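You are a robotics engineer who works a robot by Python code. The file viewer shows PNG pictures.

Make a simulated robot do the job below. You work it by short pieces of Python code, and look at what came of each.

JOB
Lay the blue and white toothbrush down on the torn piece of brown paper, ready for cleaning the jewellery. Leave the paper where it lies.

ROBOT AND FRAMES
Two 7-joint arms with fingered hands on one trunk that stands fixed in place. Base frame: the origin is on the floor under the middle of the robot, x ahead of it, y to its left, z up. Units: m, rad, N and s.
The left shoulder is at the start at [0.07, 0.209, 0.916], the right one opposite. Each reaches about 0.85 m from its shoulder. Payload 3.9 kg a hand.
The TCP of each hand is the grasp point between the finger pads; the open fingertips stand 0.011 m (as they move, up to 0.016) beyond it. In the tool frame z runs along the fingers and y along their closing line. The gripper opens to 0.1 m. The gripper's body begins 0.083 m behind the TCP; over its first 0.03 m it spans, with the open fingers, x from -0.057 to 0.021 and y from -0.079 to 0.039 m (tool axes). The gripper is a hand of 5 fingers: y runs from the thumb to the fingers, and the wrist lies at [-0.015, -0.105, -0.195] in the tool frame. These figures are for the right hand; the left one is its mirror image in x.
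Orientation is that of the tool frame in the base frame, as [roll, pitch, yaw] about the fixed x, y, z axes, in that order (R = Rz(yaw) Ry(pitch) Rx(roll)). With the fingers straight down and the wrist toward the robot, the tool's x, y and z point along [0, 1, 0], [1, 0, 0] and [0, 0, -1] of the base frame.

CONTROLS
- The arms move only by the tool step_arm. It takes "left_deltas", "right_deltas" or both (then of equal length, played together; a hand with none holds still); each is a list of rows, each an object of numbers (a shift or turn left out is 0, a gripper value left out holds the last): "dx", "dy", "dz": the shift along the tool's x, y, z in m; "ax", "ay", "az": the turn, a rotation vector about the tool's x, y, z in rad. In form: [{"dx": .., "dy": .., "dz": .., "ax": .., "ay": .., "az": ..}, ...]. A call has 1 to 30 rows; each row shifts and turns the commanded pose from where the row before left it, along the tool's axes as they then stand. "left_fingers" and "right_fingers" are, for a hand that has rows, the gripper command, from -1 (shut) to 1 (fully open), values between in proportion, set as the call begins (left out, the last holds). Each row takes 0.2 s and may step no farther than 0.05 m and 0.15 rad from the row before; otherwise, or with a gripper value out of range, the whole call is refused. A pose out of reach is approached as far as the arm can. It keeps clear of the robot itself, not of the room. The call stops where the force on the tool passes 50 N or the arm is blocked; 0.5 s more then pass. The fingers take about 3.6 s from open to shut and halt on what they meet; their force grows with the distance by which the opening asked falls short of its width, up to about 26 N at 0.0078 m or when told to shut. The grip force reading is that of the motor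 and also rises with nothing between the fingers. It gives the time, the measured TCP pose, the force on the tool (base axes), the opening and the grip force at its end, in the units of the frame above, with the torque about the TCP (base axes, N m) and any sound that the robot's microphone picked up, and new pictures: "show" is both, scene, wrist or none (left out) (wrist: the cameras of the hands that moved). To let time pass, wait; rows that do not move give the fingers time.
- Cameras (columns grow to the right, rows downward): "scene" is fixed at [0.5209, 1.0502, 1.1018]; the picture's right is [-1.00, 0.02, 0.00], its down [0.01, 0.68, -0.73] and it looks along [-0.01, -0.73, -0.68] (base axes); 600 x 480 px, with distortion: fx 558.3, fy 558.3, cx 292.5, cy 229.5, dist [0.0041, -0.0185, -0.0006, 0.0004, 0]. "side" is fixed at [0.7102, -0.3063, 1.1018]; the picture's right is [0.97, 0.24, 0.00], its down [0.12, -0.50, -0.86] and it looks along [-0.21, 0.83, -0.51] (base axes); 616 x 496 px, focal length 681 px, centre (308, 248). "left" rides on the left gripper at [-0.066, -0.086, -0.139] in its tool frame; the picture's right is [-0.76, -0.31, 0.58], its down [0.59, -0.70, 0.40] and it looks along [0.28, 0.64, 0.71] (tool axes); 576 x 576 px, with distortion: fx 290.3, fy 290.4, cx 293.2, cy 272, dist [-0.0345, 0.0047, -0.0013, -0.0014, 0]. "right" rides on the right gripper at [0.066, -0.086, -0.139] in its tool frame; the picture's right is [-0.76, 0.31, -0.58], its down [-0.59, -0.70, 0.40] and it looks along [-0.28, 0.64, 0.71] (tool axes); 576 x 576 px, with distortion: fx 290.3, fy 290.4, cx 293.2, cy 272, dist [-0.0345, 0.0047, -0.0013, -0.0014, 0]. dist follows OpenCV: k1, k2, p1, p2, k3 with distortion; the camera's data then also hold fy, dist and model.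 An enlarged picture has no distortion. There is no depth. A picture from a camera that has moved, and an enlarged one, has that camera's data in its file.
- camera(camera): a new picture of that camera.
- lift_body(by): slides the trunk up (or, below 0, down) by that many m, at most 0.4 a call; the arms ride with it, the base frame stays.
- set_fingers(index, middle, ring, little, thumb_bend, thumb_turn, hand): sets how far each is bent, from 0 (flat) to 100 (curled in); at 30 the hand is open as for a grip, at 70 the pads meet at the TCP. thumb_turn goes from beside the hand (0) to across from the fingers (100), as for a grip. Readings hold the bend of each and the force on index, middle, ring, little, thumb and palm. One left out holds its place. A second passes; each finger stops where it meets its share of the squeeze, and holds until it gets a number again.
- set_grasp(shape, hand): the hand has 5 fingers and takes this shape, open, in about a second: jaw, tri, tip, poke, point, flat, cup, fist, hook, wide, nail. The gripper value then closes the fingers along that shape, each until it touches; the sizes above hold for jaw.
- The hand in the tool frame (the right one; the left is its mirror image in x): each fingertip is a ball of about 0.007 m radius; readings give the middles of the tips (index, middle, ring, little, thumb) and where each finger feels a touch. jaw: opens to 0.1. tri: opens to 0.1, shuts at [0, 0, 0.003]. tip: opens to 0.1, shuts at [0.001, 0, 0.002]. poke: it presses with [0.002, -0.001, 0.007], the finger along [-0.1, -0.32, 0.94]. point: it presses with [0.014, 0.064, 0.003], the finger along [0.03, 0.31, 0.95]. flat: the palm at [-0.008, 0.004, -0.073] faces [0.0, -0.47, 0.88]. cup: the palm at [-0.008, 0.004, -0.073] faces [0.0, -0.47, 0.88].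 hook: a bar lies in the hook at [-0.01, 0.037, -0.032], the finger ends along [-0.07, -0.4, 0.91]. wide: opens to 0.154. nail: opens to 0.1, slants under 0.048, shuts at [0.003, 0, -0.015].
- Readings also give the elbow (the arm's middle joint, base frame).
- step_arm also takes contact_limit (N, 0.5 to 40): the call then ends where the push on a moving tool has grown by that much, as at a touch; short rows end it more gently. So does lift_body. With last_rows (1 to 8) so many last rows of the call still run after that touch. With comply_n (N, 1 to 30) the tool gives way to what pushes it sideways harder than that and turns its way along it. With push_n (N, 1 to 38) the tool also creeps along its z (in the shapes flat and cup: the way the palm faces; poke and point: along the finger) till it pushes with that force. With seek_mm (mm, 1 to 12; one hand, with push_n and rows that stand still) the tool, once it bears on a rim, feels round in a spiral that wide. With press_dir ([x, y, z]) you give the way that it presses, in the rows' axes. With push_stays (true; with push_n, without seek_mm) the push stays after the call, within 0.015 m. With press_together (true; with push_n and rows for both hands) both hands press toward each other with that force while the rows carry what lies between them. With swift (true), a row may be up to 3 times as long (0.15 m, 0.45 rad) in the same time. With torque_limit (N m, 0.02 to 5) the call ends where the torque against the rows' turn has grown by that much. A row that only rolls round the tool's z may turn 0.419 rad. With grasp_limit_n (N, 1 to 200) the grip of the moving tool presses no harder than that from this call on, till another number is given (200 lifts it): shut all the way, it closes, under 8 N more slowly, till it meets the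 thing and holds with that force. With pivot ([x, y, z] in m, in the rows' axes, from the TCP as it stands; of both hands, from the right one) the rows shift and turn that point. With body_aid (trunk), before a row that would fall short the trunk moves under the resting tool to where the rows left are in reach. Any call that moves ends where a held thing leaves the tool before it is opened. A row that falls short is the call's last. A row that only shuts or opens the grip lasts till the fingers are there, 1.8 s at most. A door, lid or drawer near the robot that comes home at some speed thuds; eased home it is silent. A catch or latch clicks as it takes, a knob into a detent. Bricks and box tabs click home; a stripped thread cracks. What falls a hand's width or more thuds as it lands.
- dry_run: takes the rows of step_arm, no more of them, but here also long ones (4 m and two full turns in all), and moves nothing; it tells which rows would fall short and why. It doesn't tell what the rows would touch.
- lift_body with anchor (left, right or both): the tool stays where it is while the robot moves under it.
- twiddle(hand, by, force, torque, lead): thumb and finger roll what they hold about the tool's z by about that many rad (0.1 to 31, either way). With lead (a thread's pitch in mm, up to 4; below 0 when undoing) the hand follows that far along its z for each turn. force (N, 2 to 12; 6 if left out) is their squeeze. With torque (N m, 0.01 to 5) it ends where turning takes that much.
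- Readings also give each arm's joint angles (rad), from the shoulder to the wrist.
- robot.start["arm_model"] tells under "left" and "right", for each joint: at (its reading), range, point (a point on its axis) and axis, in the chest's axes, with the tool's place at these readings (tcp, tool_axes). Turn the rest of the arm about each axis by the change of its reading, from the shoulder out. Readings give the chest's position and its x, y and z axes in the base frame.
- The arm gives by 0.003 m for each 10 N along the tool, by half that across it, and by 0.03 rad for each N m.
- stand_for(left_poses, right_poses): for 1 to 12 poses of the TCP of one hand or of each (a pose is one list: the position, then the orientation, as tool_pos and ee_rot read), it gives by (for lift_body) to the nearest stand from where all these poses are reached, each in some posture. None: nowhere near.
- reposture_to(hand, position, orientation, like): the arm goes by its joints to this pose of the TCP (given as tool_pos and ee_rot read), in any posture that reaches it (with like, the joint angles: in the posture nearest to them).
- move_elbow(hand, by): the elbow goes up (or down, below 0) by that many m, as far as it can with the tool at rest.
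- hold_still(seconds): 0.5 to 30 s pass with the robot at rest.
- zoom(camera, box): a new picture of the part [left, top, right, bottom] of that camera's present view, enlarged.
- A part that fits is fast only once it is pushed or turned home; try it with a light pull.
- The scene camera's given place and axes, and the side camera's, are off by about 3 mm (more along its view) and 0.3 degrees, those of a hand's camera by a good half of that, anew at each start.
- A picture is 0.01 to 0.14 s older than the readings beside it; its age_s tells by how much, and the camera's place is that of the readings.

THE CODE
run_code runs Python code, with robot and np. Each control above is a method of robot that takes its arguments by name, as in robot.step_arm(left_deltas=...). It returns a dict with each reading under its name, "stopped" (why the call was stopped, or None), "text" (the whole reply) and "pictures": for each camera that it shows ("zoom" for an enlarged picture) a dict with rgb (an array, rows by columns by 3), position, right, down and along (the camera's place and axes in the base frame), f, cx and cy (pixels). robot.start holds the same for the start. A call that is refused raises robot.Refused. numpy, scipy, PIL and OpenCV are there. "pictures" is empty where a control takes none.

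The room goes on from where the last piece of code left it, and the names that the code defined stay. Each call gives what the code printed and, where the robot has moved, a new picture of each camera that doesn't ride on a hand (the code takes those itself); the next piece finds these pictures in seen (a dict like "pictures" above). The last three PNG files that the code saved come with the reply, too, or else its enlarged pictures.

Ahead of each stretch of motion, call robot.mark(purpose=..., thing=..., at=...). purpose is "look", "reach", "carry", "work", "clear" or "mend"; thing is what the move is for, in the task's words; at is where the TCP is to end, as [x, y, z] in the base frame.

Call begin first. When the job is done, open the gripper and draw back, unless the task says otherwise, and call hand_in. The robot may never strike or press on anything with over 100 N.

Request:
begin()

```text
The code runs in /workdir/runs/start0.
clock: 0.0
left_tool_pos: [0.3662, 0.4741, 0.7108]
left_ee_rot: [-3.141, -0.002, 1.529]
left_contact_force: [-0.5, 0.7, -0.7]
left_wrist_torque: [0.02, 0.0, 0.01]
left_gripper_width: 0.1
left_grasp_force: 0.1
left_shape: jaw
left_bend: [30.0, 30.0, 30.0, 30.0, 30.0, 98.0]
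left_finger forces: [0.0, 0.1, 0.0, 0.1, 0.0, 0.0]
left_fingertips: [[-0.0058, 0.0547, -0.0003], [0.0109, 0.0578, 0.004], [0.0282, 0.057, 0.0008], [0.0433, 0.0541, -0.021], [0.0, -0.0577, 0.0026]]
left_joint angles: [2.402, -0.016, -1.094, 2.183, -1.826, 1.295, 0.599]
left_elbow: [0.2729, 0.2333, 1.1191]
right_tool_pos: [0.2999, 0.0006, 0.6202]
right_ee_rot: [3.142, 0.001, 1.529]
right_contact_force: [-0.4, 0.4, -1.0]
right_wrist_torque: [-0.01, -0.01, 0.0]
right_gripper_width: 0.0998
right_grasp_force: 0.0
right_shape: jaw
right_bend: [30.0, 30.0, 30.0, 30.0, 30.0, 98.0]
right_finger forces: [0.1, 0.0, 0.1, 0.0, 0.0, 0.2]
right_fingertips: [[0.006, 0.0558, 0.0005], [-0.011, 0.0563, 0.0038], [-0.0279, 0.0571, -0.0002], [-0.0433, 0.0528, -0.0209], [-0.0001, -0.0574, 0.0034]]
right_joint angles: [2.058, 0.145, 0.953, 2.51, 0.483, 1.628, -1.114]
right_elbow: [0.331, -0.2282, 1.0365]
trunk travel left (down, up): [-0.557, 0.283]
chest position: [0.0009, 0.0006, 0.9153]
chest axes: [[1.0, 0.0, 0.0], [0.0, 1.0, 0.0], [0.0, 0.0, 1.0]]
at 0 s; pictures: scene, side
```

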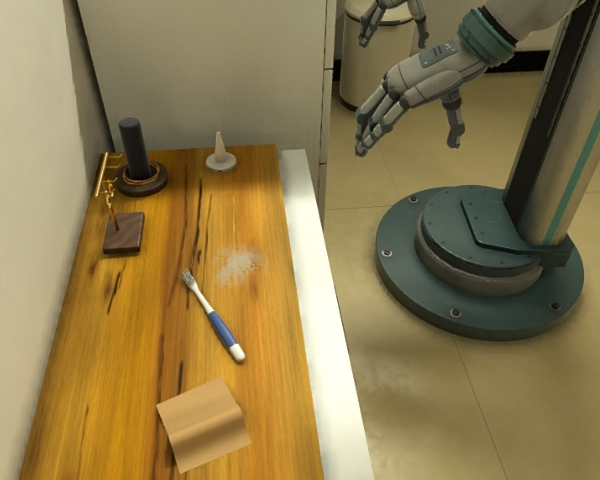

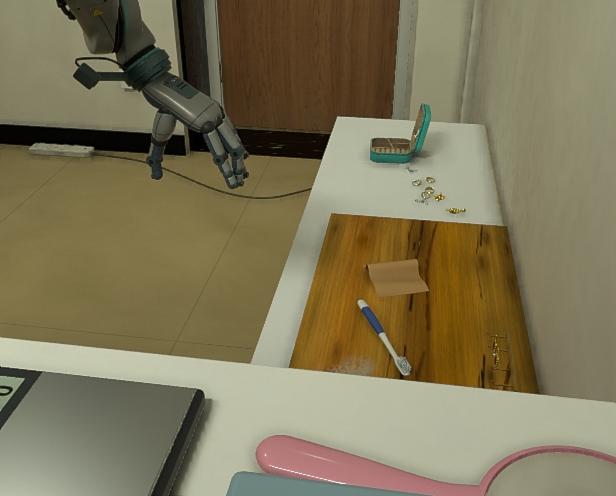

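```python
from PIL import Image
print(robot.start.keys())
print(robot.start['arm_model'])
Z={}
def zoom(cam,box,name):
    r=robot.zoom(camera=cam,box=box); p=r['pictures']['zoom']; Z[name]=p
    Image.fromarray(p['rgb']).save(name+'.png'); print({k:v for k,v in p.items() if k!='rgb'},p['rgb'].shape); return p
zoom('scene',[150,250,270,370],'sb');zoom('side',[335,288,435,388],'db');zoom('side',[350,235,450,315],'dp')
```

```text
dict_keys(['stopped', 'text', 'clock', 'left_tool_pos', 'left_ee_rot', 'left_contact_force', 'left_wrist_torque', 'left_gripper_width', 'left_grasp_force', 'left_shape', 'left_bend', 'left_finger forces', 'left_fingertips', 'left_joint angles', 'left_elbow', 'right_tool_pos', 'right_ee_rot', 'right_contact_force', 'right_wrist_torque', 'right_gripper_width', 'right_grasp_force', 'right_shape', 'right_bend', 'right_finger forces', 'right_fingertips', 'right_joint angles', 'right_elbow', 'trunk travel left (down, up)', 'chest position', 'chest axes', 'pictures', 'arm_model'])
{'left': {'at': [2.40227, -0.01484, -1.09397, 2.18393, -1.82649, 1.29469, 0.59935], 'range': [[-1.15192, 2.96706], [-0.40143, 2.56563], [-2.56563, 2.56563], [0.03491, 2.51327], [-2.86234, 2.86234], [-2.86234, 2.86234], [-3.00197, 3.00197]], 'point': [[0.07, 0.1395, 0.0], [0.07, 0.2087, 0.0], [0.1282, 0.2075, 0.0639], [0.2744, 0.2308, 0.204], [0.2856, 0.3249, 0.1446], [0.262, 0.4933, -0.0089], [0.2951, 0.4919, -0.0528]], 'axis': [[0.0, -1.0, 0.0], [-0.739, 0.0, 0.6738], [-0.6737, 0.0149, -0.7389], [-0.6519, 0.4588, 0.6037], [0.1031, -0.7351, 0.67], [-0.7206, -0.6853, 0.1054], [-0.6013, 0.0253, 0.7986]], 'slides': [False, False, False, False, False, False, False], 'tcp': [0.3665, 0.4739, -0.2038], 'tool_axes': [[0.0421, 0.9991, 0.0], [0.9991, -0.0421, 0.0], [0.0, 0.0, -1.0]]},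 'right': {'at': [2.05792, 0.14521, 0.95382, 2.50996, 0.48311, 1.62857, -1.113], 'range': [[-1.15192, 2.96706], [-0.40143, 2.56563], [-2.56563, 2.56563], [0.03491, 2.51327], [-2.86234, 2.86234], [-2.86234, 2.86234], [-3.00197, 3.00197]], 'point': [[0.07, -0.1395, 0.0], [0.07, -0.2087, 0.0], [0.1456, -0.2213, 0.04], [0.3331, -0.2265, 0.1199], [0.3052, -0.1457, 0.0478], [0.1943, -0.0098, -0.0995], [0.2273, -0.0113, -0.1435]], 'axis': [[0.0, -1.0, 0.0], [0.468, 0.0, -0.8837], [0.8744, -0.1448, 0.4631], [-0.3077, 0.5725, 0.7599], [-0.4842, 0.5933, -0.6431], [-0.3357, -0.3699, -0.8663], [0.6009, -0.0267, -0.7989]], 'slides': [False, False, False, False, False, False, False], 'tcp': [0.2999, 0.0004, -0.2945], 'tool_axes': [[0.0426, 0.9991, -0.0013], [0.9991, -0.0426, -0.0004], [-0.0004, -0.0013, -1.0]]}}
{'position': array([0.5209, 1.0502, 1.1018]), 'right': array([-0.9998,  0.0174,  0.    ]), 'down': array([ 0.0118,  0.6798, -0.7333]), 'along': array([-0.0128, -0.7332, -0.6799]), 'f': 2225.6, 'cx': 628.9, 'cy': -81.8, 'age_s': 0.112} (479, 600, 3)
{'position': array([ 0.7102, -0.3063,  1.1018]), 'right': array([0.9707, 0.2403, 0.    ]), 'down': array([ 0.1229, -0.4964, -0.8593]), 'along': array([-0.2065,  0.8342, -0.5114]), 'f': 3379.6, 'cx': -73.9, 'cy': -198.4, 'age_s': 0.117} (496, 616, 3)
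{'position': array([ 0.7102, -0.3063,  1.1018]), 'right': array([0.9707, 0.2403, 0.    ]), 'down': array([ 0.1229, -0.4964, -0.8593]), 'along': array([-0.2065,  0.8342, -0.5114]), 'f': 4197.3, 'cx': -258.7, 'cy': 81.7, 'age_s': 0.117} (496, 616, 3)
at 0 s; pictures: sb.png, db.png, dp.png
```

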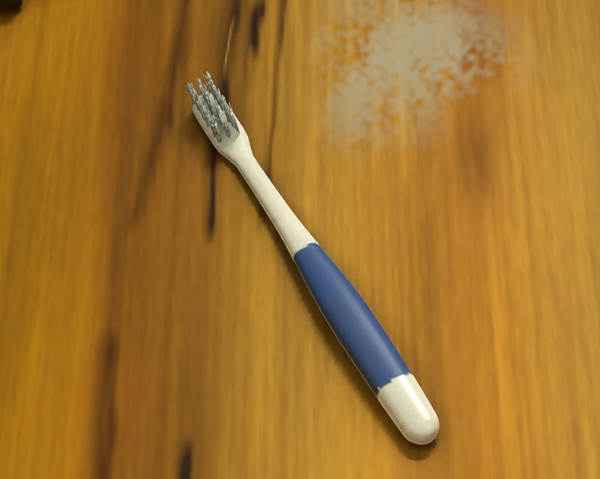

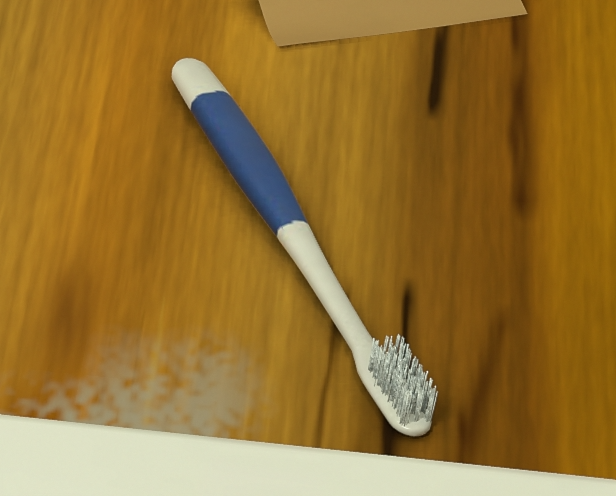

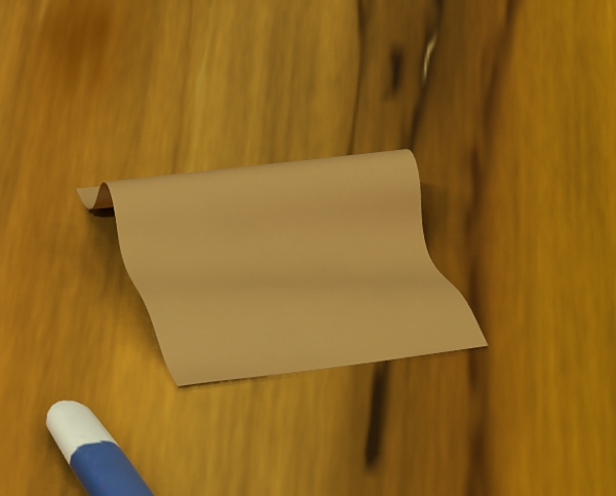

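```python
zoom('scene',[140,365,270,480],'sp');zoom('scene',[60,100,330,320],'sall');zoom('side',[280,170,550,400],'dall')
```

```text
{'position': array([0.5209, 1.0502, 1.1018]), 'right': array([-0.9998,  0.0174,  0.    ]), 'down': array([ 0.0118,  0.6798, -0.7333]), 'along': array([-0.0128, -0.7332, -0.6799]), 'f': 2318.0, 'cx': 663.7, 'cy': -562.8, 'age_s': 0.112} (479, 600, 3)
{'position': array([0.5209, 1.0502, 1.1018]), 'right': array([-0.9998,  0.0174,  0.    ]), 'down': array([ 0.0118,  0.6798, -0.7333]), 'along': array([-0.0128, -0.7332, -0.6799]), 'f': 1214.8, 'cx': 512.2, 'cy': 281.5, 'age_s': 0.112} (479, 600, 3)
{'position': array([ 0.7102, -0.3063,  1.1018]), 'right': array([0.9707, 0.2403, 0.    ]), 'down': array([ 0.1229, -0.4964, -0.8593]), 'along': array([-0.2065,  0.8342, -0.5114]), 'f': 1469.4, 'cx': 77.3, 'cy': 168.2, 'age_s': 0.117} (496, 616, 3)
at 0 s; pictures: sp.png, sall.png, dall.png
```

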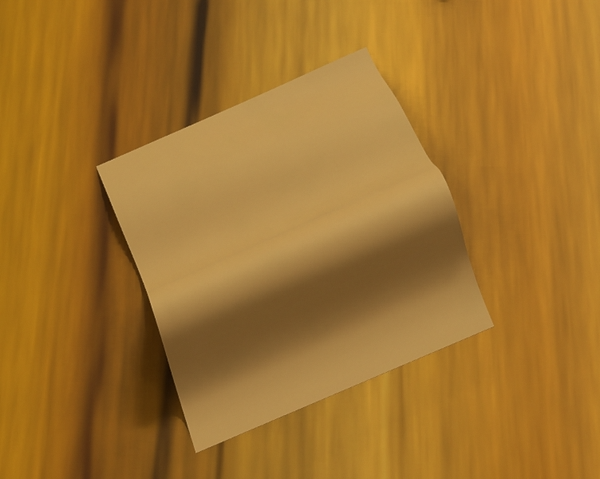

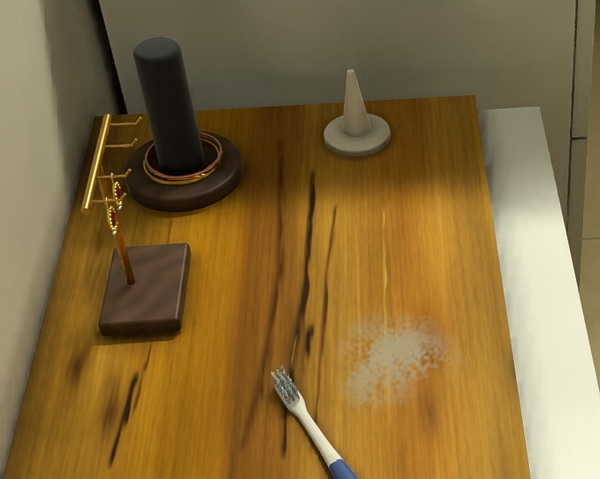

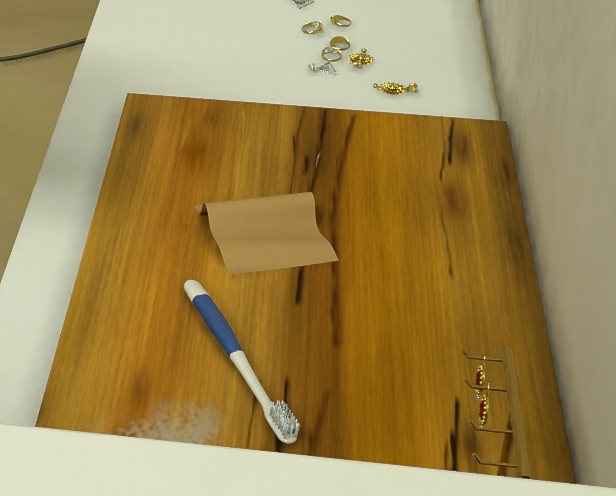

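```python
np.set_printoptions(precision=4,suppress=True)
def ray(p,u,v):
    if isinstance(p,str): p=Z[p]
    d=np.array(p['along'])+np.array(p['right'])*(u-p['cx'])/p['f']+np.array(p['down'])*(v-p['cy'])/p['f']
    return np.array(p['position']),d/np.linalg.norm(d)
def tri(*obs):
    A=np.zeros((3,3));b=np.zeros(3);rs=[ray(*o) for o in obs]
    for o,d in rs:
        M=np.eye(3)-np.outer(d,d);A+=M;b+=M@o
    x=np.linalg.solve(A,b)
    return x,[round(float(np.linalg.norm(np.cross(x-o,d))),4) for o,d in rs]
def onz(p,u,v,z):
    o,d=ray(p,u,v);return o+d*(z-o[2])/d[2]
def proj(p,x):
    if isinstance(p,str): p=Z[p]
    d=np.array(x)-p['position'];w=d@p['along'];return np.array([p['cx']+p['f']*(d@p['right'])/w,p['cy']+p['f']*(d@p['down'])/w])
for n,a,b in [('paper c1',('sp',366,47),('dp',178,386)),('paper c2',('sp',97,166),('dp',488,346)),('paper c3',('sp',494,326),('dp',77,188)),
 ('ridge a',('sp',443,174),('dp',107,182)),('ridge b',('sp',152,305),('dp',410,150)),
 ('butt',('sb',421,425),('db',189,75)),('blue end',('sb',396,381),('db',210,93)),('blue neck',('sb',305,246),('db',291,223)),('head',('sb',203,112),('db',415,422)),
 ('knot',('sb',211,236),('db',408,286)),('knot2',('sb',187,444),('db',434,112))]:
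    print(n,*tri(a,b))
```

```text
paper c1 [0.6049 0.6327 0.4481] [0.0049, 0.0049]
paper c2 [0.6849 0.6738 0.4478] [0.005, 0.005]
paper c3 [0.5605 0.7268 0.4472] [0.0047, 0.0047]
ridge a [0.5749 0.692  0.4727] [0.0055, 0.0055]
ridge b [0.6556 0.7315 0.4722] [0.0053, 0.0053]
butt [0.5798 0.6041 0.4516] [0.0051, 0.0051]
blue end [0.5891 0.5892 0.4564] [0.005, 0.005]
blue neck [0.6255 0.5285 0.4558] [0.0056, 0.0056]
head [0.6731 0.4548 0.4483] [0.0055, 0.0055]
knot [0.6631 0.5169 0.4477] [0.005, 0.005]
knot2 [0.6604 0.6085 0.4481] [0.0049, 0.0049]
at 0 s; pictures: none, as the robot has not moved
```

```python
r=robot.camera(camera='left');p=r['pictures']['left'];Z['l0']=p;Image.fromarray(p['rgb']).save('l0.png');print({k:v for k,v in p.items() if k!='rgb'})
print(proj(p,[0.62,0.53,0.45]),proj(p,[0.62,0.70,0.45]))
c=proj(p,[0.625,0.53,0.45]);zoom('left',[int(c[0]-60),int(c[1]-60),int(c[0]+60),int(c[1]+60)],'lb')
c=proj(p,[0.62,0.70,0.455]);zoom('left',[int(c[0]-48),int(c[1]-48),int(c[0]+48),int(c[1]+48)],'lp')
```

```text
{'position': array([0.2799, 0.4116, 0.8506]), 'right': array([-0.3393, -0.7435, -0.5764]), 'down': array([-0.6774,  0.6182, -0.3985]), 'along': array([ 0.6527,  0.2552, -0.7135]), 'f': 290.3, 'cx': 293.2, 'cy': 272.0, 'fy': 290.4, 'dist': array([-0.0345,  0.0047, -0.0013, -0.0014,  0.    ]), 'model': 'radial', 'age_s': 0.117}
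[308.027  273.3221] [243.8112 325.6971]
{'position': array([0.2799, 0.4116, 0.8506]), 'right': array([-0.3393, -0.7435, -0.5764]), 'down': array([-0.6774,  0.6182, -0.3985]), 'along': array([ 0.6527,  0.2552, -0.7135]), 'f': 1387.0, 'cx': 221.3, 'cy': 292.5, 'age_s': 0.117} (576, 576, 3)
{'position': array([0.2799, 0.4116, 0.8506]), 'right': array([-0.3393, -0.7435, -0.5764]), 'down': array([-0.6774,  0.6182, -0.3985]), 'along': array([ 0.6527,  0.2552, -0.7135]), 'f': 1725.8, 'cx': 594.1, 'cy': -29.6, 'age_s': 0.117} (576, 576, 3)
at 0 s; pictures: l0.png, lb.png, lp.png
```

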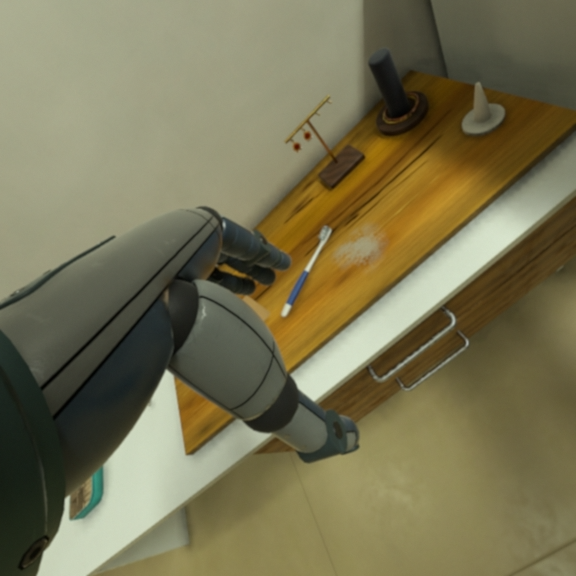

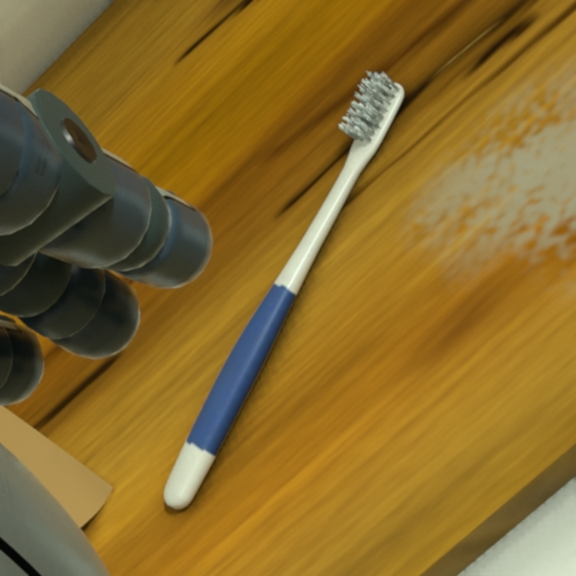

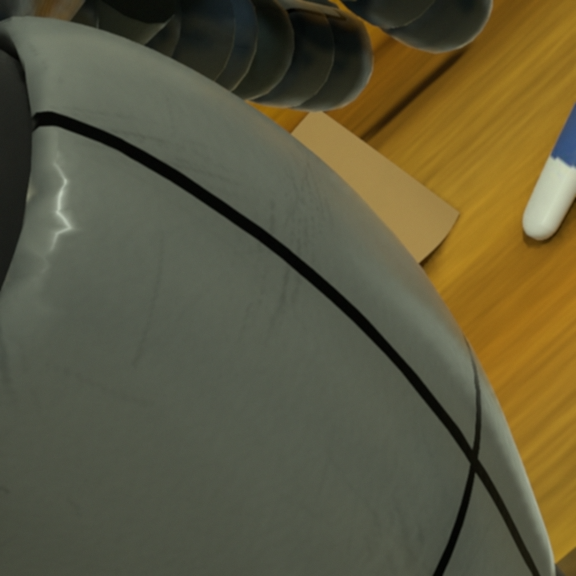

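```python
pts={'c1':[('sp',366,47),('dp',178,386),('lb',112,488)],
'butt':[('sb',421,425),('db',189,75),('lb',178,494)],'blue end':[('sb',396,383),('db',210,96),('lb',201,448)],'blue neck':[('sb',305,249),('db',291,227),('lb',286,288)],'knot':[('sb',211,236),('db',408,286),('lb',280,213)]}
for n,o in pts.items():
    print(n,*tri(*o),'| s+l',*tri(o[0],o[2]),'| d+l',*tri(o[1],o[2]))
r=robot.camera(camera='right');p=r['pictures']['right'];Z['r0']=p;Image.fromarray(p['rgb']).save('r0.png')
print(proj(p,[0.62,0.53,0.45]),proj(p,[0.62,0.70,0.45]))
```

```text
c1 [0.6047 0.6335 0.4482] [0.0051, 0.0048, 0.0009] | s+l [0.6079 0.6344 0.4471] [0.0024, 0.0024] | d+l [0.6011 0.6318 0.4499] [0.0018, 0.0018]
butt [0.5794 0.6053 0.4517] [0.0054, 0.005, 0.0013] | s+l [0.5826 0.6063 0.4508] [0.0027, 0.0027] | d+l [0.5758 0.6041 0.4532] [0.002, 0.002]
blue end [0.5887 0.5892 0.4545] [0.0055, 0.0046, 0.0011] | s+l [0.5923 0.5893 0.4517] [0.0026, 0.0026] | d+l [0.5848 0.5872 0.4567] [0.0007, 0.0007]
blue neck [0.6251 0.529  0.4534] [0.0062, 0.0051, 0.0014] | s+l [0.6294 0.5289 0.4506] [0.0031, 0.0031] | d+l [0.6207 0.5277 0.4551] [0.0011, 0.0011]
knot [0.6628 0.5174 0.4474] [0.0053, 0.0047, 0.0009] | s+l [0.6666 0.5175 0.4454] [0.0025, 0.0025] | d+l [0.6589 0.5164 0.4486] [0.0015, 0.0015]
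[ -76.886  -102.0333] [-283.7487 -272.734 ]
at 0 s; pictures: r0.png
```

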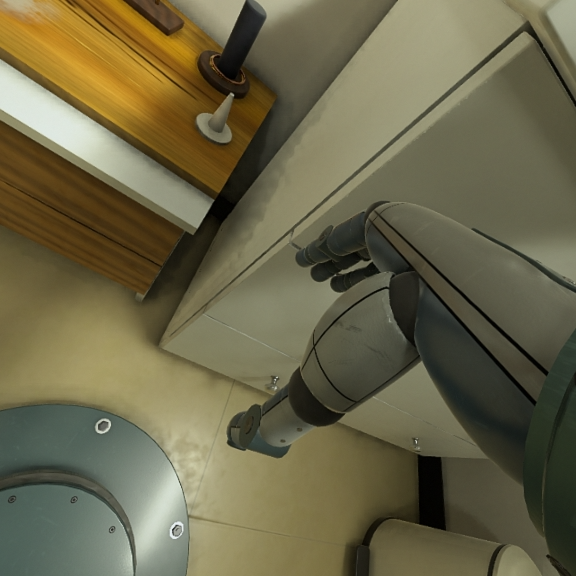

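```python
a=onz('dp',178,386,0.448);b=onz('dp',488,346,0.448);c=onz('dp',77,188,0.448)
print(a,b,c,np.linalg.norm(b-a),np.linalg.norm(c-a),(b-a)@(c-a))
S=[onz('sp',u,v,0.448) for u,v in [(366,47),(97,166),(494,326),(196,453)]];print(S)
def onplane(p,u,v,x0,n):
    o,d=ray(p,u,v);return o+d*((x0-o)@n)/(d@n)
e=(c-a)/np.linalg.norm(c-a);n=np.cross(e,[0,0,1])
for x0,L in [(a,[(178,386),(160,340),(145,300),(130,275),(120,245),(115,205),(107,182),(98,195),(91,209),(84,202),(77,188)]),(b,[(488,346),(470,308),(455,288),(440,274),(427,250),(421,205),(417,165),(410,150)])]:
    print([(round(float((onplane('dp',u,v,x0,n)-x0)@e),4),round(float(onplane('dp',u,v,x0,n)[2]),4)) for u,v in L])
zoom('side',[355,252,405,302],'dp1');zoom('side',[395,250,445,300],'dp2');zoom('scene',[145,395,225,475],'sp2')
```

```text
[0.6001 0.6319 0.448 ] [0.6801 0.6714 0.448 ] [0.556  0.7248 0.448 ] 0.08919708133934623 0.10289188402806662 0.00015136594620183987
[array([0.6098, 0.6333, 0.448 ]), array([0.6899, 0.6741, 0.448 ]), array([0.5651, 0.7279, 0.448 ]), array([0.6476, 0.7637, 0.448 ])]
[(0.0, 0.448), (0.0178, 0.4512), (0.0331, 0.4544), (0.0479, 0.4531), (0.0586, 0.4563), (0.0653, 0.4655), (0.074, 0.4679), (0.0819, 0.4586), (0.088, 0.45), (0.0952, 0.4479), (0.1029, 0.448)]
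[(-0.0, 0.448), (0.015, 0.4507), (0.027, 0.4496), (0.0387, 0.4468), (0.0498, 0.4477), (0.0575, 0.4582), (0.0634, 0.4681), (0.0697, 0.4693)]
{'position': array([ 0.7102, -0.3063,  1.1018]), 'right': array([0.9707, 0.2403, 0.    ]), 'down': array([ 0.1229, -0.4964, -0.8593]), 'along': array([-0.2065,  0.8342, -0.5114]), 'f': 6759.2, 'cx': -406.2, 'cy': -39.7, 'age_s': 0.117} (496, 616, 3)
{'position': array([ 0.7102, -0.3063,  1.1018]), 'right': array([0.9707, 0.2403, 0.    ]), 'down': array([ 0.1229, -0.4964, -0.8593]), 'along': array([-0.2065,  0.8342, -0.5114]), 'f': 6759.2, 'cx': -803.0, 'cy': -19.8, 'age_s': 0.117} (496, 616, 3)
{'position': array([0.5209, 1.0502, 1.1018]), 'right': array([-0.9998,  0.0174,  0.    ]), 'down': array([ 0.0118,  0.6798, -0.7333]), 'along': array([-0.0128, -0.7332, -0.6799]), 'f': 3332.6, 'cx': 942.3, 'cy': -988.7, 'age_s': 0.112} (479, 600, 3)
at 0 s; pictures: dp1.png, dp2.png, sp2.png
```

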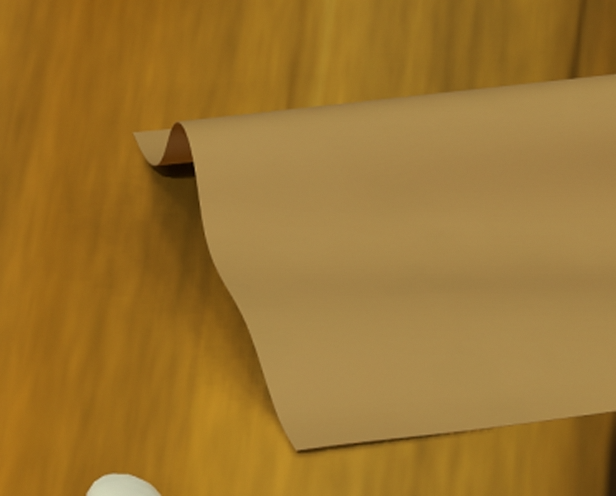

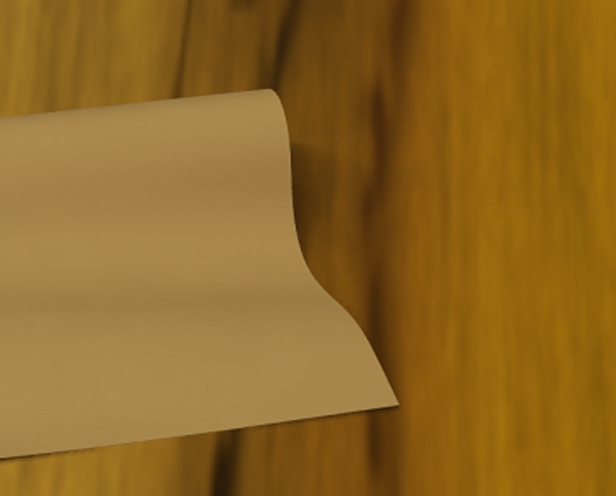

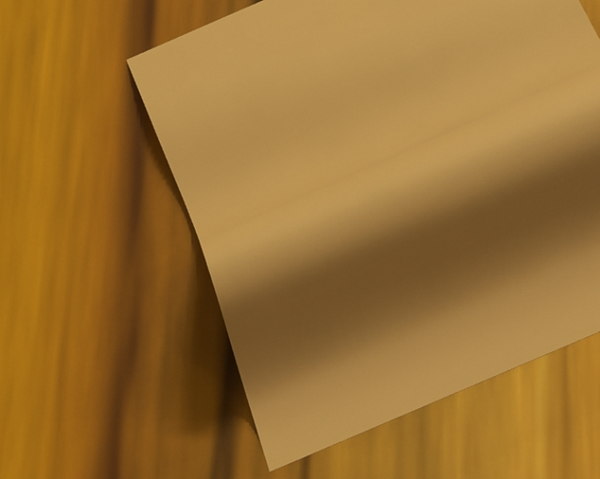

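```python
from scipy.spatial.transform import Rotation as Rot
def Rdown(ydeg,tilt_y=0,tilt_x=0):
    t=np.radians(ydeg);y=np.array([np.cos(t),np.sin(t),0]);z=np.array([0,0,-1.]);x=np.cross(y,z)
    return np.column_stack([x,y,z])@Rot.from_rotvec([0,np.radians(tilt_y),0]).as_matrix()@Rot.from_rotvec([np.radians(tilt_x),0,0]).as_matrix()
def pose(p,R): return [float(v) for v in list(p)+list(Rot.from_matrix(R).as_euler('xyz'))]
G=np.array([0.615,0.546,0.458]);P=np.array([0.625,0.681,0.463])
for yd in [117,107,97,87,-63,-53,-43]:
  for ty in [0,10,20,30]:
    t=-ty if yd>0 else ty
    try:
        r=robot.stand_for(left_poses=[pose(G,Rdown(31.3,t)),pose(P,Rdown(yd,t)),pose(P+[0,0,0.05],Rdown(yd,t))])
        print(yd,t,r['text'][:200].replace('\n',' '))
    except Exception as ex: print(yd,t,ex)
```

```text
117 0 by: None
117 -10 by: None
117 -20 by: None
117 -30 by: None
107 0 by: None
107 -10 by: None
107 -20 by: None
107 -30 by: -0.3
97 0 by: None
97 -10 by: None
97 -20 by: None
97 -30 by: -0.3
87 0 by: None
87 -10 by: None
87 -20 by: None
87 -30 by: -0.3
-63 0 by: None
-63 10 by: None
-63 20 by: None
-63 30 by: None
-53 0 by: None
-53 10 by: None
-53 20 by: None
-53 30 by: None
-43 0 by: None
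-43 10 by: None
-43 20 by: None
-43 30 by: None
at 0 s; pictures: scene, side
```

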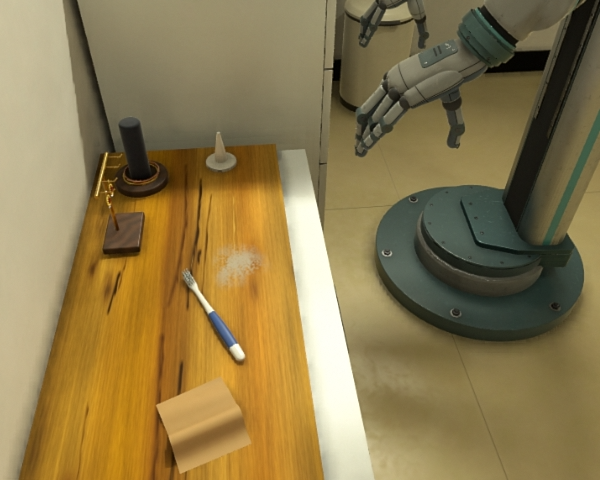

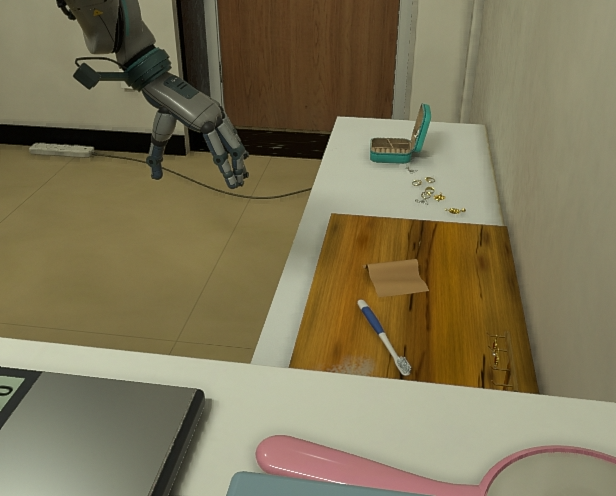

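```python
from scipy.optimize import least_squares
AM=robot.start['arm_model']['left'];q0=np.array(AM['at']);rng=np.array(AM['range'])
AP=np.array(AM['point']);AX=np.array(AM['axis']);AX/=np.linalg.norm(AX,axis=1)[:,None]
def fk(q,cz=0.9153,allp=False):
    R=np.eye(3);t=np.zeros(3);ps=[]
    for i in range(7):
        ps.append(R@AP[i]+t)
        Ri=Rot.from_rotvec(AX[i]*(q[i]-q0[i])).as_matrix();ti=AP[i]-Ri@AP[i]
        t=R@ti+t;R=R@Ri
    c=np.array([0,0,cz])
    out=(R@np.array(AM['tcp'])+t+c,R@np.array(AM['tool_axes']).T)
    return out+(np.array(ps)+c,) if allp else out
def ik(p,R,cz,qs):
    def f(q):
        a,b=fk(q,cz);return np.r_[a-p,0.2*Rot.from_matrix(b@R.T).as_rotvec(),1e-4*(q-qs)]
    s=least_squares(f,np.clip(qs,rng[:,0]+1e-3,rng[:,1]-1e-3),bounds=(rng[:,0],rng[:,1]));return s.x,np.linalg.norm(s.fun[:6])
print(np.array(AM['tool_axes'])@(AP[5]-AM['tcp']),np.array(AM['tool_axes'])@(AP[6]-AM['tcp']))
for q4 in [0.035,0.2,0.4,0.6,0.8,1.0]:
    q=q0.copy();q[3]=q4;ps=fk(q,allp=True)[2];print(q4,np.linalg.norm(ps[5]-ps[1]))
for yd in [20,31,45,60,70,80,90,100,110,117]:
  out=[]
  for ty,tx in [(0,0),(-10,0),(-20,0),(-30,0),(-40,0),(0,-15),(-10,-15),(-20,-15),(-30,-15)]:
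    r=robot.stand_for(left_poses=[pose(P,Rdown(yd,ty,tx))]);out.append(r.get('by'))
  print(yd,out)
print(robot.stand_for(left_poses=[pose(G,Rdown(31.3))])['text'])
```

```text
[ 0.015  -0.1052 -0.1949] [ 0.015  -0.0721 -0.151 ]
0.035 0.6259488006806283
0.2 0.6278307297987141
0.4 0.6244214979199479
0.6 0.6148115361844262
0.8 0.5990987002949578
1.0 0.5774432518949055
20 [None, None, None, None, None, -0.3, None, None, None]
31 [None, None, None, None, None, -0.3, -0.3, None, None]
45 [None, None, None, None, None, -0.3, -0.3, -0.3, -0.3]
60 [None, None, None, None, -0.3, -0.3, -0.3, -0.3, -0.3]
70 [None, None, None, -0.3, -0.3, -0.3, -0.3, -0.3, -0.3]
80 [None, None, None, -0.3, -0.3, None, -0.3, -0.3, -0.3]
90 [None, None, None, -0.3, -0.3, None, None, -0.3, -0.3]
100 [None, None, None, -0.3, -0.3, None, None, None, -0.3]
110 [None, None, None, -0.3, -0.3, None, None, None, None]
117 [None, None, None, None, -0.3, None, None, None, None]
by: -0.2
at 0 s; pictures: scene, side
```

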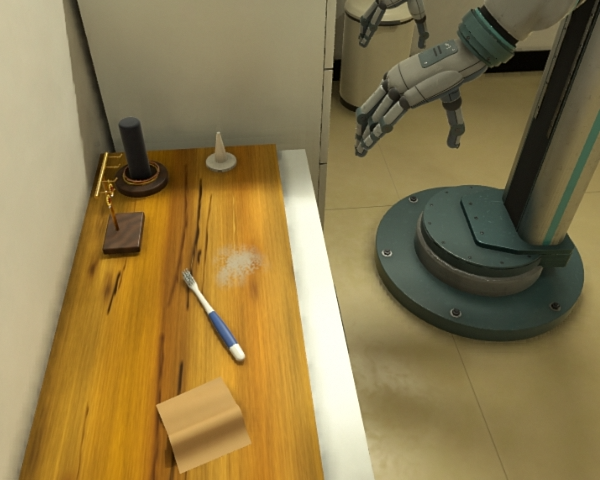

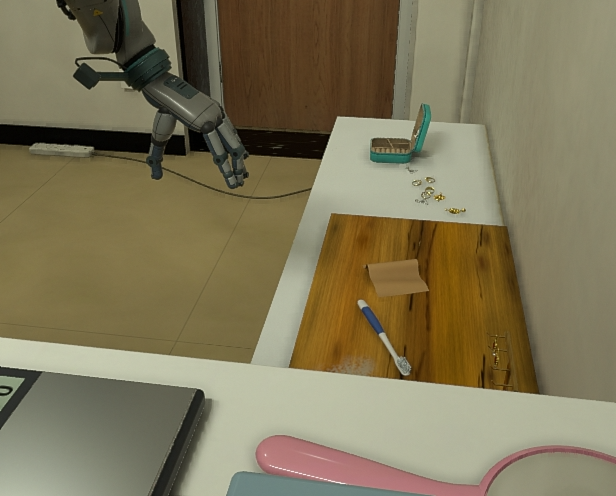

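```python
import cv2
from scipy.ndimage import map_coordinates
B1=np.array([0.5887,0.5892,0.4535]);B2=np.array([0.6251,0.529,0.4535]);ax=(B2-B1)/np.linalg.norm(B2-B1);lat=np.cross([0,0,1],ax);print(ax,np.degrees(np.arctan2(ax[1],ax[0])))
for cam,nm,h in [('scene','sh',40),('side','dh',42),('left','lh',48)]:
    base=robot.start['pictures'][cam] if cam!='left' else Z['l0']
    c=proj(base,B1+ax*0.025);zoom(cam,[int(c[0]-h),int(c[1]-h),int(c[0]+h),int(c[1]+h)],nm)
for nm in ['sh','dh','lh']:
    p=Z[nm];im=p['rgb'].astype(float);bl=(im[...,2]+1)/(im[...,0]+im[...,2]+2)
    out=[]
    for s in [-0.012,-0.006,0.004,0.01,0.02,0.03,0.04,0.05,0.06]:
        X=B1+ax*s;v=X-p['position'];v/=np.linalg.norm(v);n=np.cross(v,ax);n/=np.linalg.norm(n)
        if n@lat<0:n=-n
        ts=np.arange(-0.02,0.02,0.0001);uv=np.array([proj(p,X+n*t) for t in ts]);val=map_coordinates(bl,[uv[:,1],uv[:,0]],order=1)
        m=ts[val>(0.42 if s>0 else 0.33)];out.append((s,round(m.max()-m.min(),4),round((m.max()+m.min())/2,4)))
    print(nm,'n.lat,n.z',n@lat,n[2],[tuple(float(k) for k in o) for o in out])
```

```text
[ 0.5174 -0.8557  0.    ] -58.840695491655595
{'position': array([0.5209, 1.0502, 1.1018]), 'right': array([-0.9998,  0.0174,  0.    ]), 'down': array([ 0.0118,  0.6798, -0.7333]), 'along': array([-0.0128, -0.7332, -0.6799]), 'f': 3336.1, 'cx': 679.5, 'cy': -379.5, 'age_s': 0.112} (479, 600, 3)
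{'position': array([ 0.7102, -0.3063,  1.1018]), 'right': array([0.9707, 0.2403, 0.    ]), 'down': array([ 0.1229, -0.4964, -0.8593]), 'along': array([-0.2065,  0.8342, -0.5114]), 'f': 4023.4, 'cx': -75.8, 'cy': -159.4, 'age_s': 0.117} (496, 616, 3)
{'position': array([0.2799, 0.4116, 0.8506]), 'right': array([-0.3393, -0.7435, -0.5764]), 'down': array([-0.6774,  0.6182, -0.3985]), 'along': array([ 0.6527,  0.2552, -0.7135]), 'f': 1735.4, 'cx': 276.9, 'cy': 167.5, 'age_s': 0.117} (576, 576, 3)
sh n.lat,n.z 0.9633535829114221 -0.26823473729501457 [(-0.012, 0.0135, 0.0053), (-0.006, 0.014, 0.0053), (0.004, 0.0127, 0.0044), (0.01, 0.0143, 0.005), (0.02, 0.0146, 0.005), (0.03, 0.0148, 0.0051), (0.04, 0.0147, 0.005), (0.05, 0.0139, 0.005), (0.06, 0.0126, 0.0051)]
dh n.lat,n.z 0.8746088244211928 0.4848292526700291 [(-0.012, 0.0129, -0.0044), (-0.006, 0.0135, -0.0043), (0.004, 0.0135, -0.0041), (0.01, 0.0137, -0.004), (0.02, 0.014, -0.0039), (0.03, 0.014, -0.0038), (0.04, 0.0136, -0.0038), (0.05, 0.0125, -0.0039), (0.06, 0.0112, -0.0041)]
lh n.lat,n.z 0.7444547978703011 0.6676728644537602 [(-0.012, 0.0122, -0.0004), (-0.006, 0.0127, -0.0004), (0.004, 0.0126, -0.0001), (0.01, 0.0129, -0.0001), (0.02, 0.0131, 0.0), (0.03, 0.0131, 0.0), (0.04, 0.0129, -0.0001), (0.05, 0.0121, -0.0003), (0.06, 0.0108, -0.0005)]
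at 0 s; pictures: sh.png, dh.png, lh.png
```

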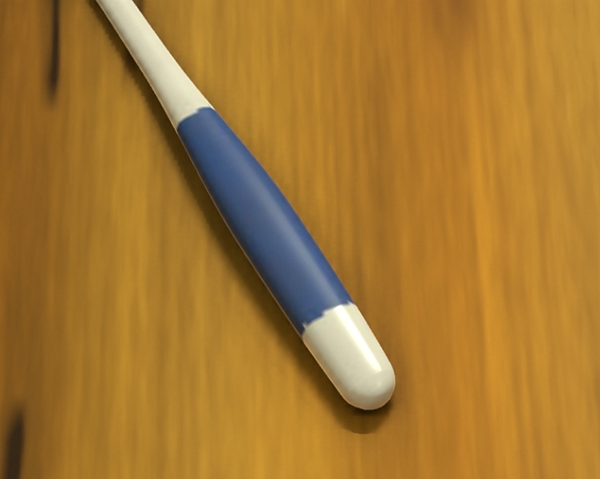

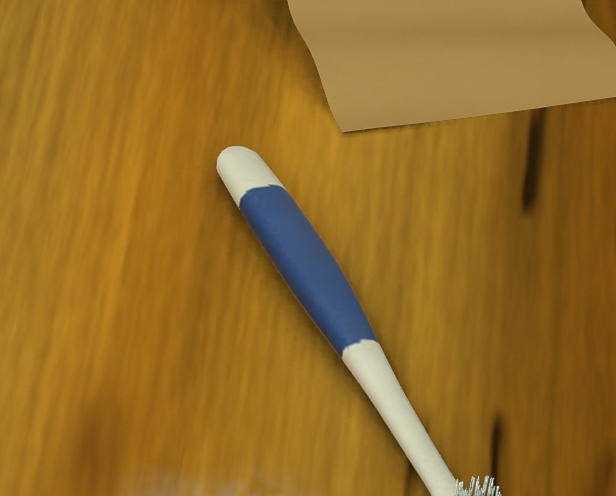

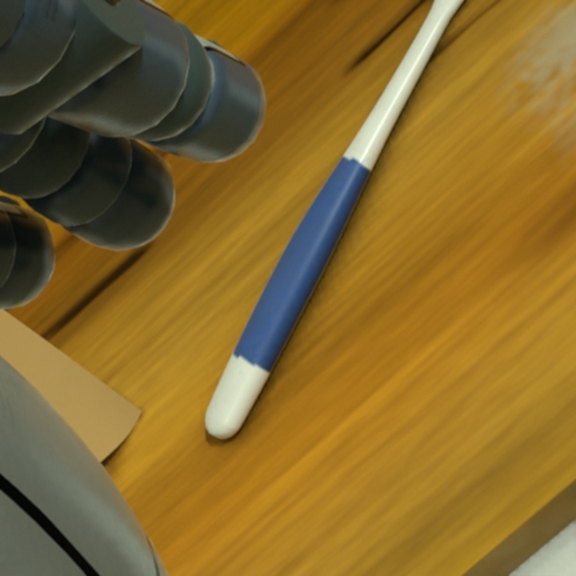

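```python
def und(nm,u,v):
    p=Z[nm];K=np.array([[p['f'],0,p['cx']],[0,p.get('fy',p['f']),p['cy']],[0,0,1]])
    x=cv2.undistortPoints(np.array([[[u,v]]],float),K,np.array(p.get('dist',np.zeros(5))))[0,0];return (nm,p['cx']+p['f']*x[0],p['cy']+p['f']*x[1])
Z['s0']=robot.start['pictures']['scene'];Z['d0']=robot.start['pictures']['side']
f=onz(*und('r0',160,345),0);print('cabinet foot',f)
print('cab top',onplane(*und('r0',525,30),f,np.array([0,1,0])))
for u,v in [(275,383),(416,442),(296,237)]: print('knob',onplane(*und('r0',u,v),f-[0.02,0,0],np.array([1,0,0])))
print('scene edge',onplane(*und('s0',323,150),f,np.array([0,1,0])),onplane(*und('s0',333,20),f,np.array([0,1,0])))
C1=np.array([0.6047,0.6335,0.448]);er=np.array([0.893,0.449,0]);er/=np.linalg.norm(er);es=np.cross([0,0,1],er)
for yd in [117,112,107,102]:
  for ty,tx in [(0,0),(-3,-3),(-6,-3),(-9,-3)]:
    R=Rdown(yd,ty,tx);bd=np.array([np.sin(np.radians(yd)),-np.cos(np.radians(yd)),0])
    T=C1+er*0.0446+es*0.033-bd*0.062;T[2]=0.462;w=T+R@[0.015,-0.1052,-0.195]
    print(yd,ty,tx,T,round(np.linalg.norm(w-[0.07,0.2087,0.68]),4),robot.stand_for(left_poses=[pose(T,R)]).get('by'))
zoom('right',[140,200,460,520],'rz');zoom('scene',[280,0,480,200],'sz')
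```

```text
cabinet foot [0.4405 0.0006 0.    ]
cab top [0.4397 0.0006 0.778 ]
knob [ 0.4205 -0.2231  0.2088]
knob [ 0.4205 -0.5659  0.3063]
knob [ 0.4205 -0.0007  0.5748]
scene edge [0.4335 0.0006 0.3732] [0.4256 0.0006 0.671 ]
117 0 0 [0.5745 0.6549 0.462 ] 0.6406 None
117 -3 -3 [0.5745 0.6549 0.462 ] 0.6301 None
117 -6 -3 [0.5745 0.6549 0.462 ] 0.6204 None
117 -9 -3 [0.5745 0.6549 0.462 ] 0.6109 None
112 0 0 [0.5722 0.6598 0.462 ] 0.6325 None
112 -3 -3 [0.5722 0.6598 0.462 ] 0.6212 None
112 -6 -3 [0.5722 0.6598 0.462 ] 0.6116 None
112 -9 -3 [0.5722 0.6598 0.462 ] 0.6022 None
107 0 0 [0.5704 0.6649 0.462 ] 0.6253 None
107 -3 -3 [0.5704 0.6649 0.462 ] 0.6132 None
107 -6 -3 [0.5704 0.6649 0.462 ] 0.6039 None
107 -9 -3 [0.5704 0.6649 0.462 ] 0.5947 -0.3
102 0 0 [0.5691 0.6701 0.462 ] 0.619 None
102 -3 -3 [0.5691 0.6701 0.462 ] 0.6063 None
102 -6 -3 [0.5691 0.6701 0.462 ] 0.5973 None
102 -9 -3 [0.5691 0.6701 0.462 ] 0.5885 -0.2
{'position': array([0.2174, 0.0705, 0.7609]), 'right': array([ 0.2748, -0.7677,  0.579 ]), 'down': array([-0.7274, -0.5597, -0.3969]), 'along': array([ 0.6287, -0.3121, -0.7122]), 'f': 504.2, 'cx': 274.1, 'cy': 127.2, 'age_s': 0.119} (576, 576, 3)
{'position': array([0.5209, 1.0502, 1.1018]), 'right': array([-0.9998,  0.0174,  0.    ]), 'down': array([ 0.0118,  0.6798, -0.7333]), 'along': array([-0.0128, -0.7332, -0.6799]), 'f': 1337.8, 'cx': 90.5, 'cy': 549.2, 'age_s': 0.112} (479, 600, 3)
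at 0 s; pictures: scene, side, rz.png, sz.png
```

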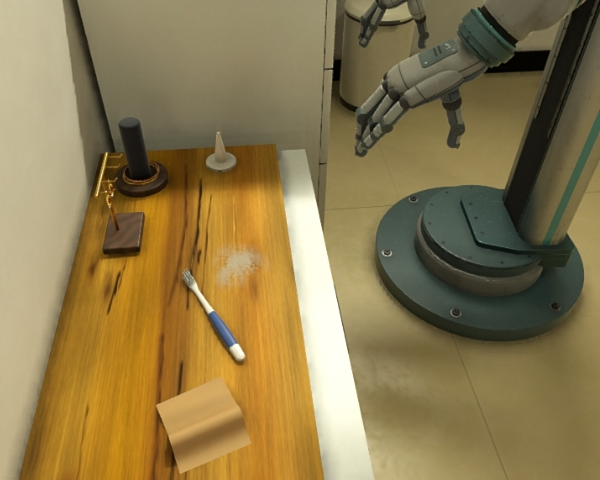

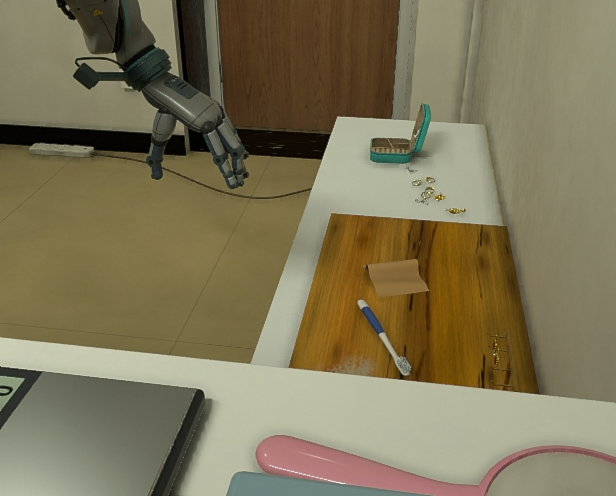

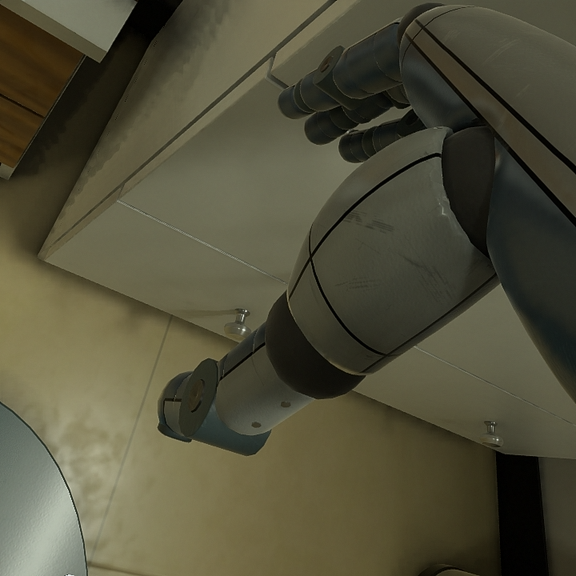

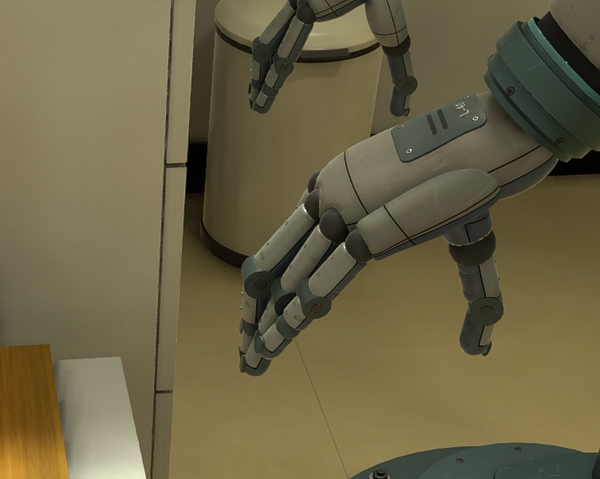

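```python
print('front corner',tri(('sz',173,392),('rz',118,202)),tri(('sz',165,165),('rz',270,76)))
last=robot.start
def cur(r=None):
    r=r or last;return np.array(r['left_tool_pos']),Rot.from_euler('xyz',r['left_ee_rot']).as_matrix()
def rows_from(p,R,poses):
    rows=[]
    for p2,R2 in poses:
        d=R.T@(np.array(p2)-p);a=Rot.from_matrix(R.T@R2).as_rotvec()
        rows.append(dict(zip(['dx','dy','dz','ax','ay','az'],[float(v) for v in np.r_[d,a]])));p,R=np.array(p2),R2
    return rows
up=np.array([0,0,1.]);G=B1+ax*0.009;G[2]=0.459
for yd,ty,tx in [(117,0,0),(117,-6,-3),(112,-3,-3),(107,0,0),(107,-3,-3),(102,0,0),(102,-3,-3),(102,-6,-3)]:
    R=Rdown(yd,ty,tx);bd=np.array([np.sin(np.radians(yd)),-np.cos(np.radians(yd)),0]);Rg=Rdown(31.2,ty,tx)
    T=C1+er*0.0446+es*0.033-bd*0.062;T[2]=0.462
    r=robot.dry_run(left_deltas=rows_from(*cur(),[(G+up*0.27,Rg),(G+up*0.22,Rg),(G+up*0.26,Rg),(T+up*0.26,R),(T+up*0.22,R)]))
    print(yd,ty,tx,r['text'])
```

```text
front corner (array([ 0.4193, -0.0029,  0.329 ]), [0.0039, 0.0039]) (array([ 0.4348, -0.0083,  0.5597]), [0.007, 0.007])
117 0 0 left hand would fall short: row 4, 5 (row 4: joint 7 at its end (1 is at the shoulder); short by 0.038 m and 0.75 rad; no clear posture reaches the last pose from here; it does with the tool turned by [0.244, -0.471, 0.0] rad about the base axes; with body_aid the robot looks for a place from which the rows are in reach)
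left fingertips at the last pose, as now bent (base frame): [[0.555, 0.706, 0.683], [0.539, 0.7, 0.679], [0.524, 0.693, 0.683], [0.512, 0.683, 0.704], [0.601, 0.603, 0.68]]
117 -6 -3 left hand would fall short: row 4, 5 (row 4: joint 7 at its end (1 is at the shoulder); short by 0.037 m and 0.733 rad; another posture of the arm reaches the last pose; with body_aid the robot looks for a place from which the rows are in reach)
left fingertips at the last pose, as now bent (base frame): [[0.555, 0.706, 0.686], [0.539, 0.7, 0.681], [0.524, 0.693, 0.683], [0.511, 0.681, 0.702], [0.602, 0.603, 0.677]]
112 -3 -3 left hand would fall short: row 4, 5 (row 4: joint 7 at its end (1 is at the shoulder); short by 0.037 m and 0.646 rad; another posture of the arm reaches the last pose; with body_aid the robot looks for a place from which the rows are in reach)
left fingertips at the last pose, as now bent (base frame): [[0.558, 0.712, 0.686], [0.541, 0.708, 0.681], [0.525, 0.703, 0.684], [0.512, 0.692, 0.704], [0.595, 0.606, 0.677]]
107 0 0 left hand would fall short: row 4, 5 (row 4: joint 7 at its end (1 is at the shoulder); short by 0.038 m and 0.559 rad; another posture of the arm reaches the last pose; with body_aid the robot looks for a place from which the rows are in reach)
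left fingertips at the last pose, as now bent (base frame): [[0.561, 0.719, 0.683], [0.544, 0.716, 0.679], [0.527, 0.712, 0.683], [0.514, 0.704, 0.704], [0.588, 0.609, 0.68]]
107 -3 -3 left hand would fall short: row 4, 5 (row 4: joint 7 at its end (1 is at the shoulder); short by 0.037 m and 0.576 rad; another posture of the arm reaches the last pose; with body_aid the robot looks for a place from which the rows are in reach)
left fingertips at the last pose, as now bent (base frame): [[0.56, 0.719, 0.686], [0.544, 0.716, 0.681], [0.527, 0.712, 0.684], [0.513, 0.702, 0.704], [0.588, 0.609, 0.677]]
102 0 0 left hand would fall short: row 4, 5 (row 4: joint 7 at its end (1 is at the shoulder); short by 0.035 m and 0.489 rad; another posture of the arm reaches the last pose; with body_aid the robot looks for a place from which the rows are in reach)
left fingertips at the last pose, as now bent (base frame): [[0.564, 0.725, 0.683], [0.547, 0.723, 0.679], [0.53, 0.721, 0.683], [0.516, 0.714, 0.704], [0.581, 0.613, 0.68]]
102 -3 -3 left hand would fall short: row 4, 5 (row 4: joint 7 at its end (1 is at the shoulder); short by 0.036 m and 0.489 rad; another posture of the arm reaches the last pose; with body_aid the robot looks for a place from which the rows are in reach)
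left fingertips at the last pose, as now bent (base frame): [[0.564, 0.725, 0.686], [0.547, 0.723, 0.681], [0.53, 0.721, 0.684], [0.515, 0.712, 0.704], [0.582, 0.613, 0.677]]
102 -6 -3 left hand would fall short: row 4, 5 (row 4: joint 7 at its end (1 is at the shoulder); short by 0.035 m and 0.471 rad; another posture of the arm reaches the last pose; with body_aid the robot looks for a place from which the rows are in reach)
left fingertips at the last pose, as now bent (base frame): [[0.564, 0.725, 0.686], [0.547, 0.723, 0.681], [0.53, 0.72, 0.683], [0.514, 0.712, 0.702], [0.582, 0.613, 0.677]]
at 0 s; pictures: scene, side
```

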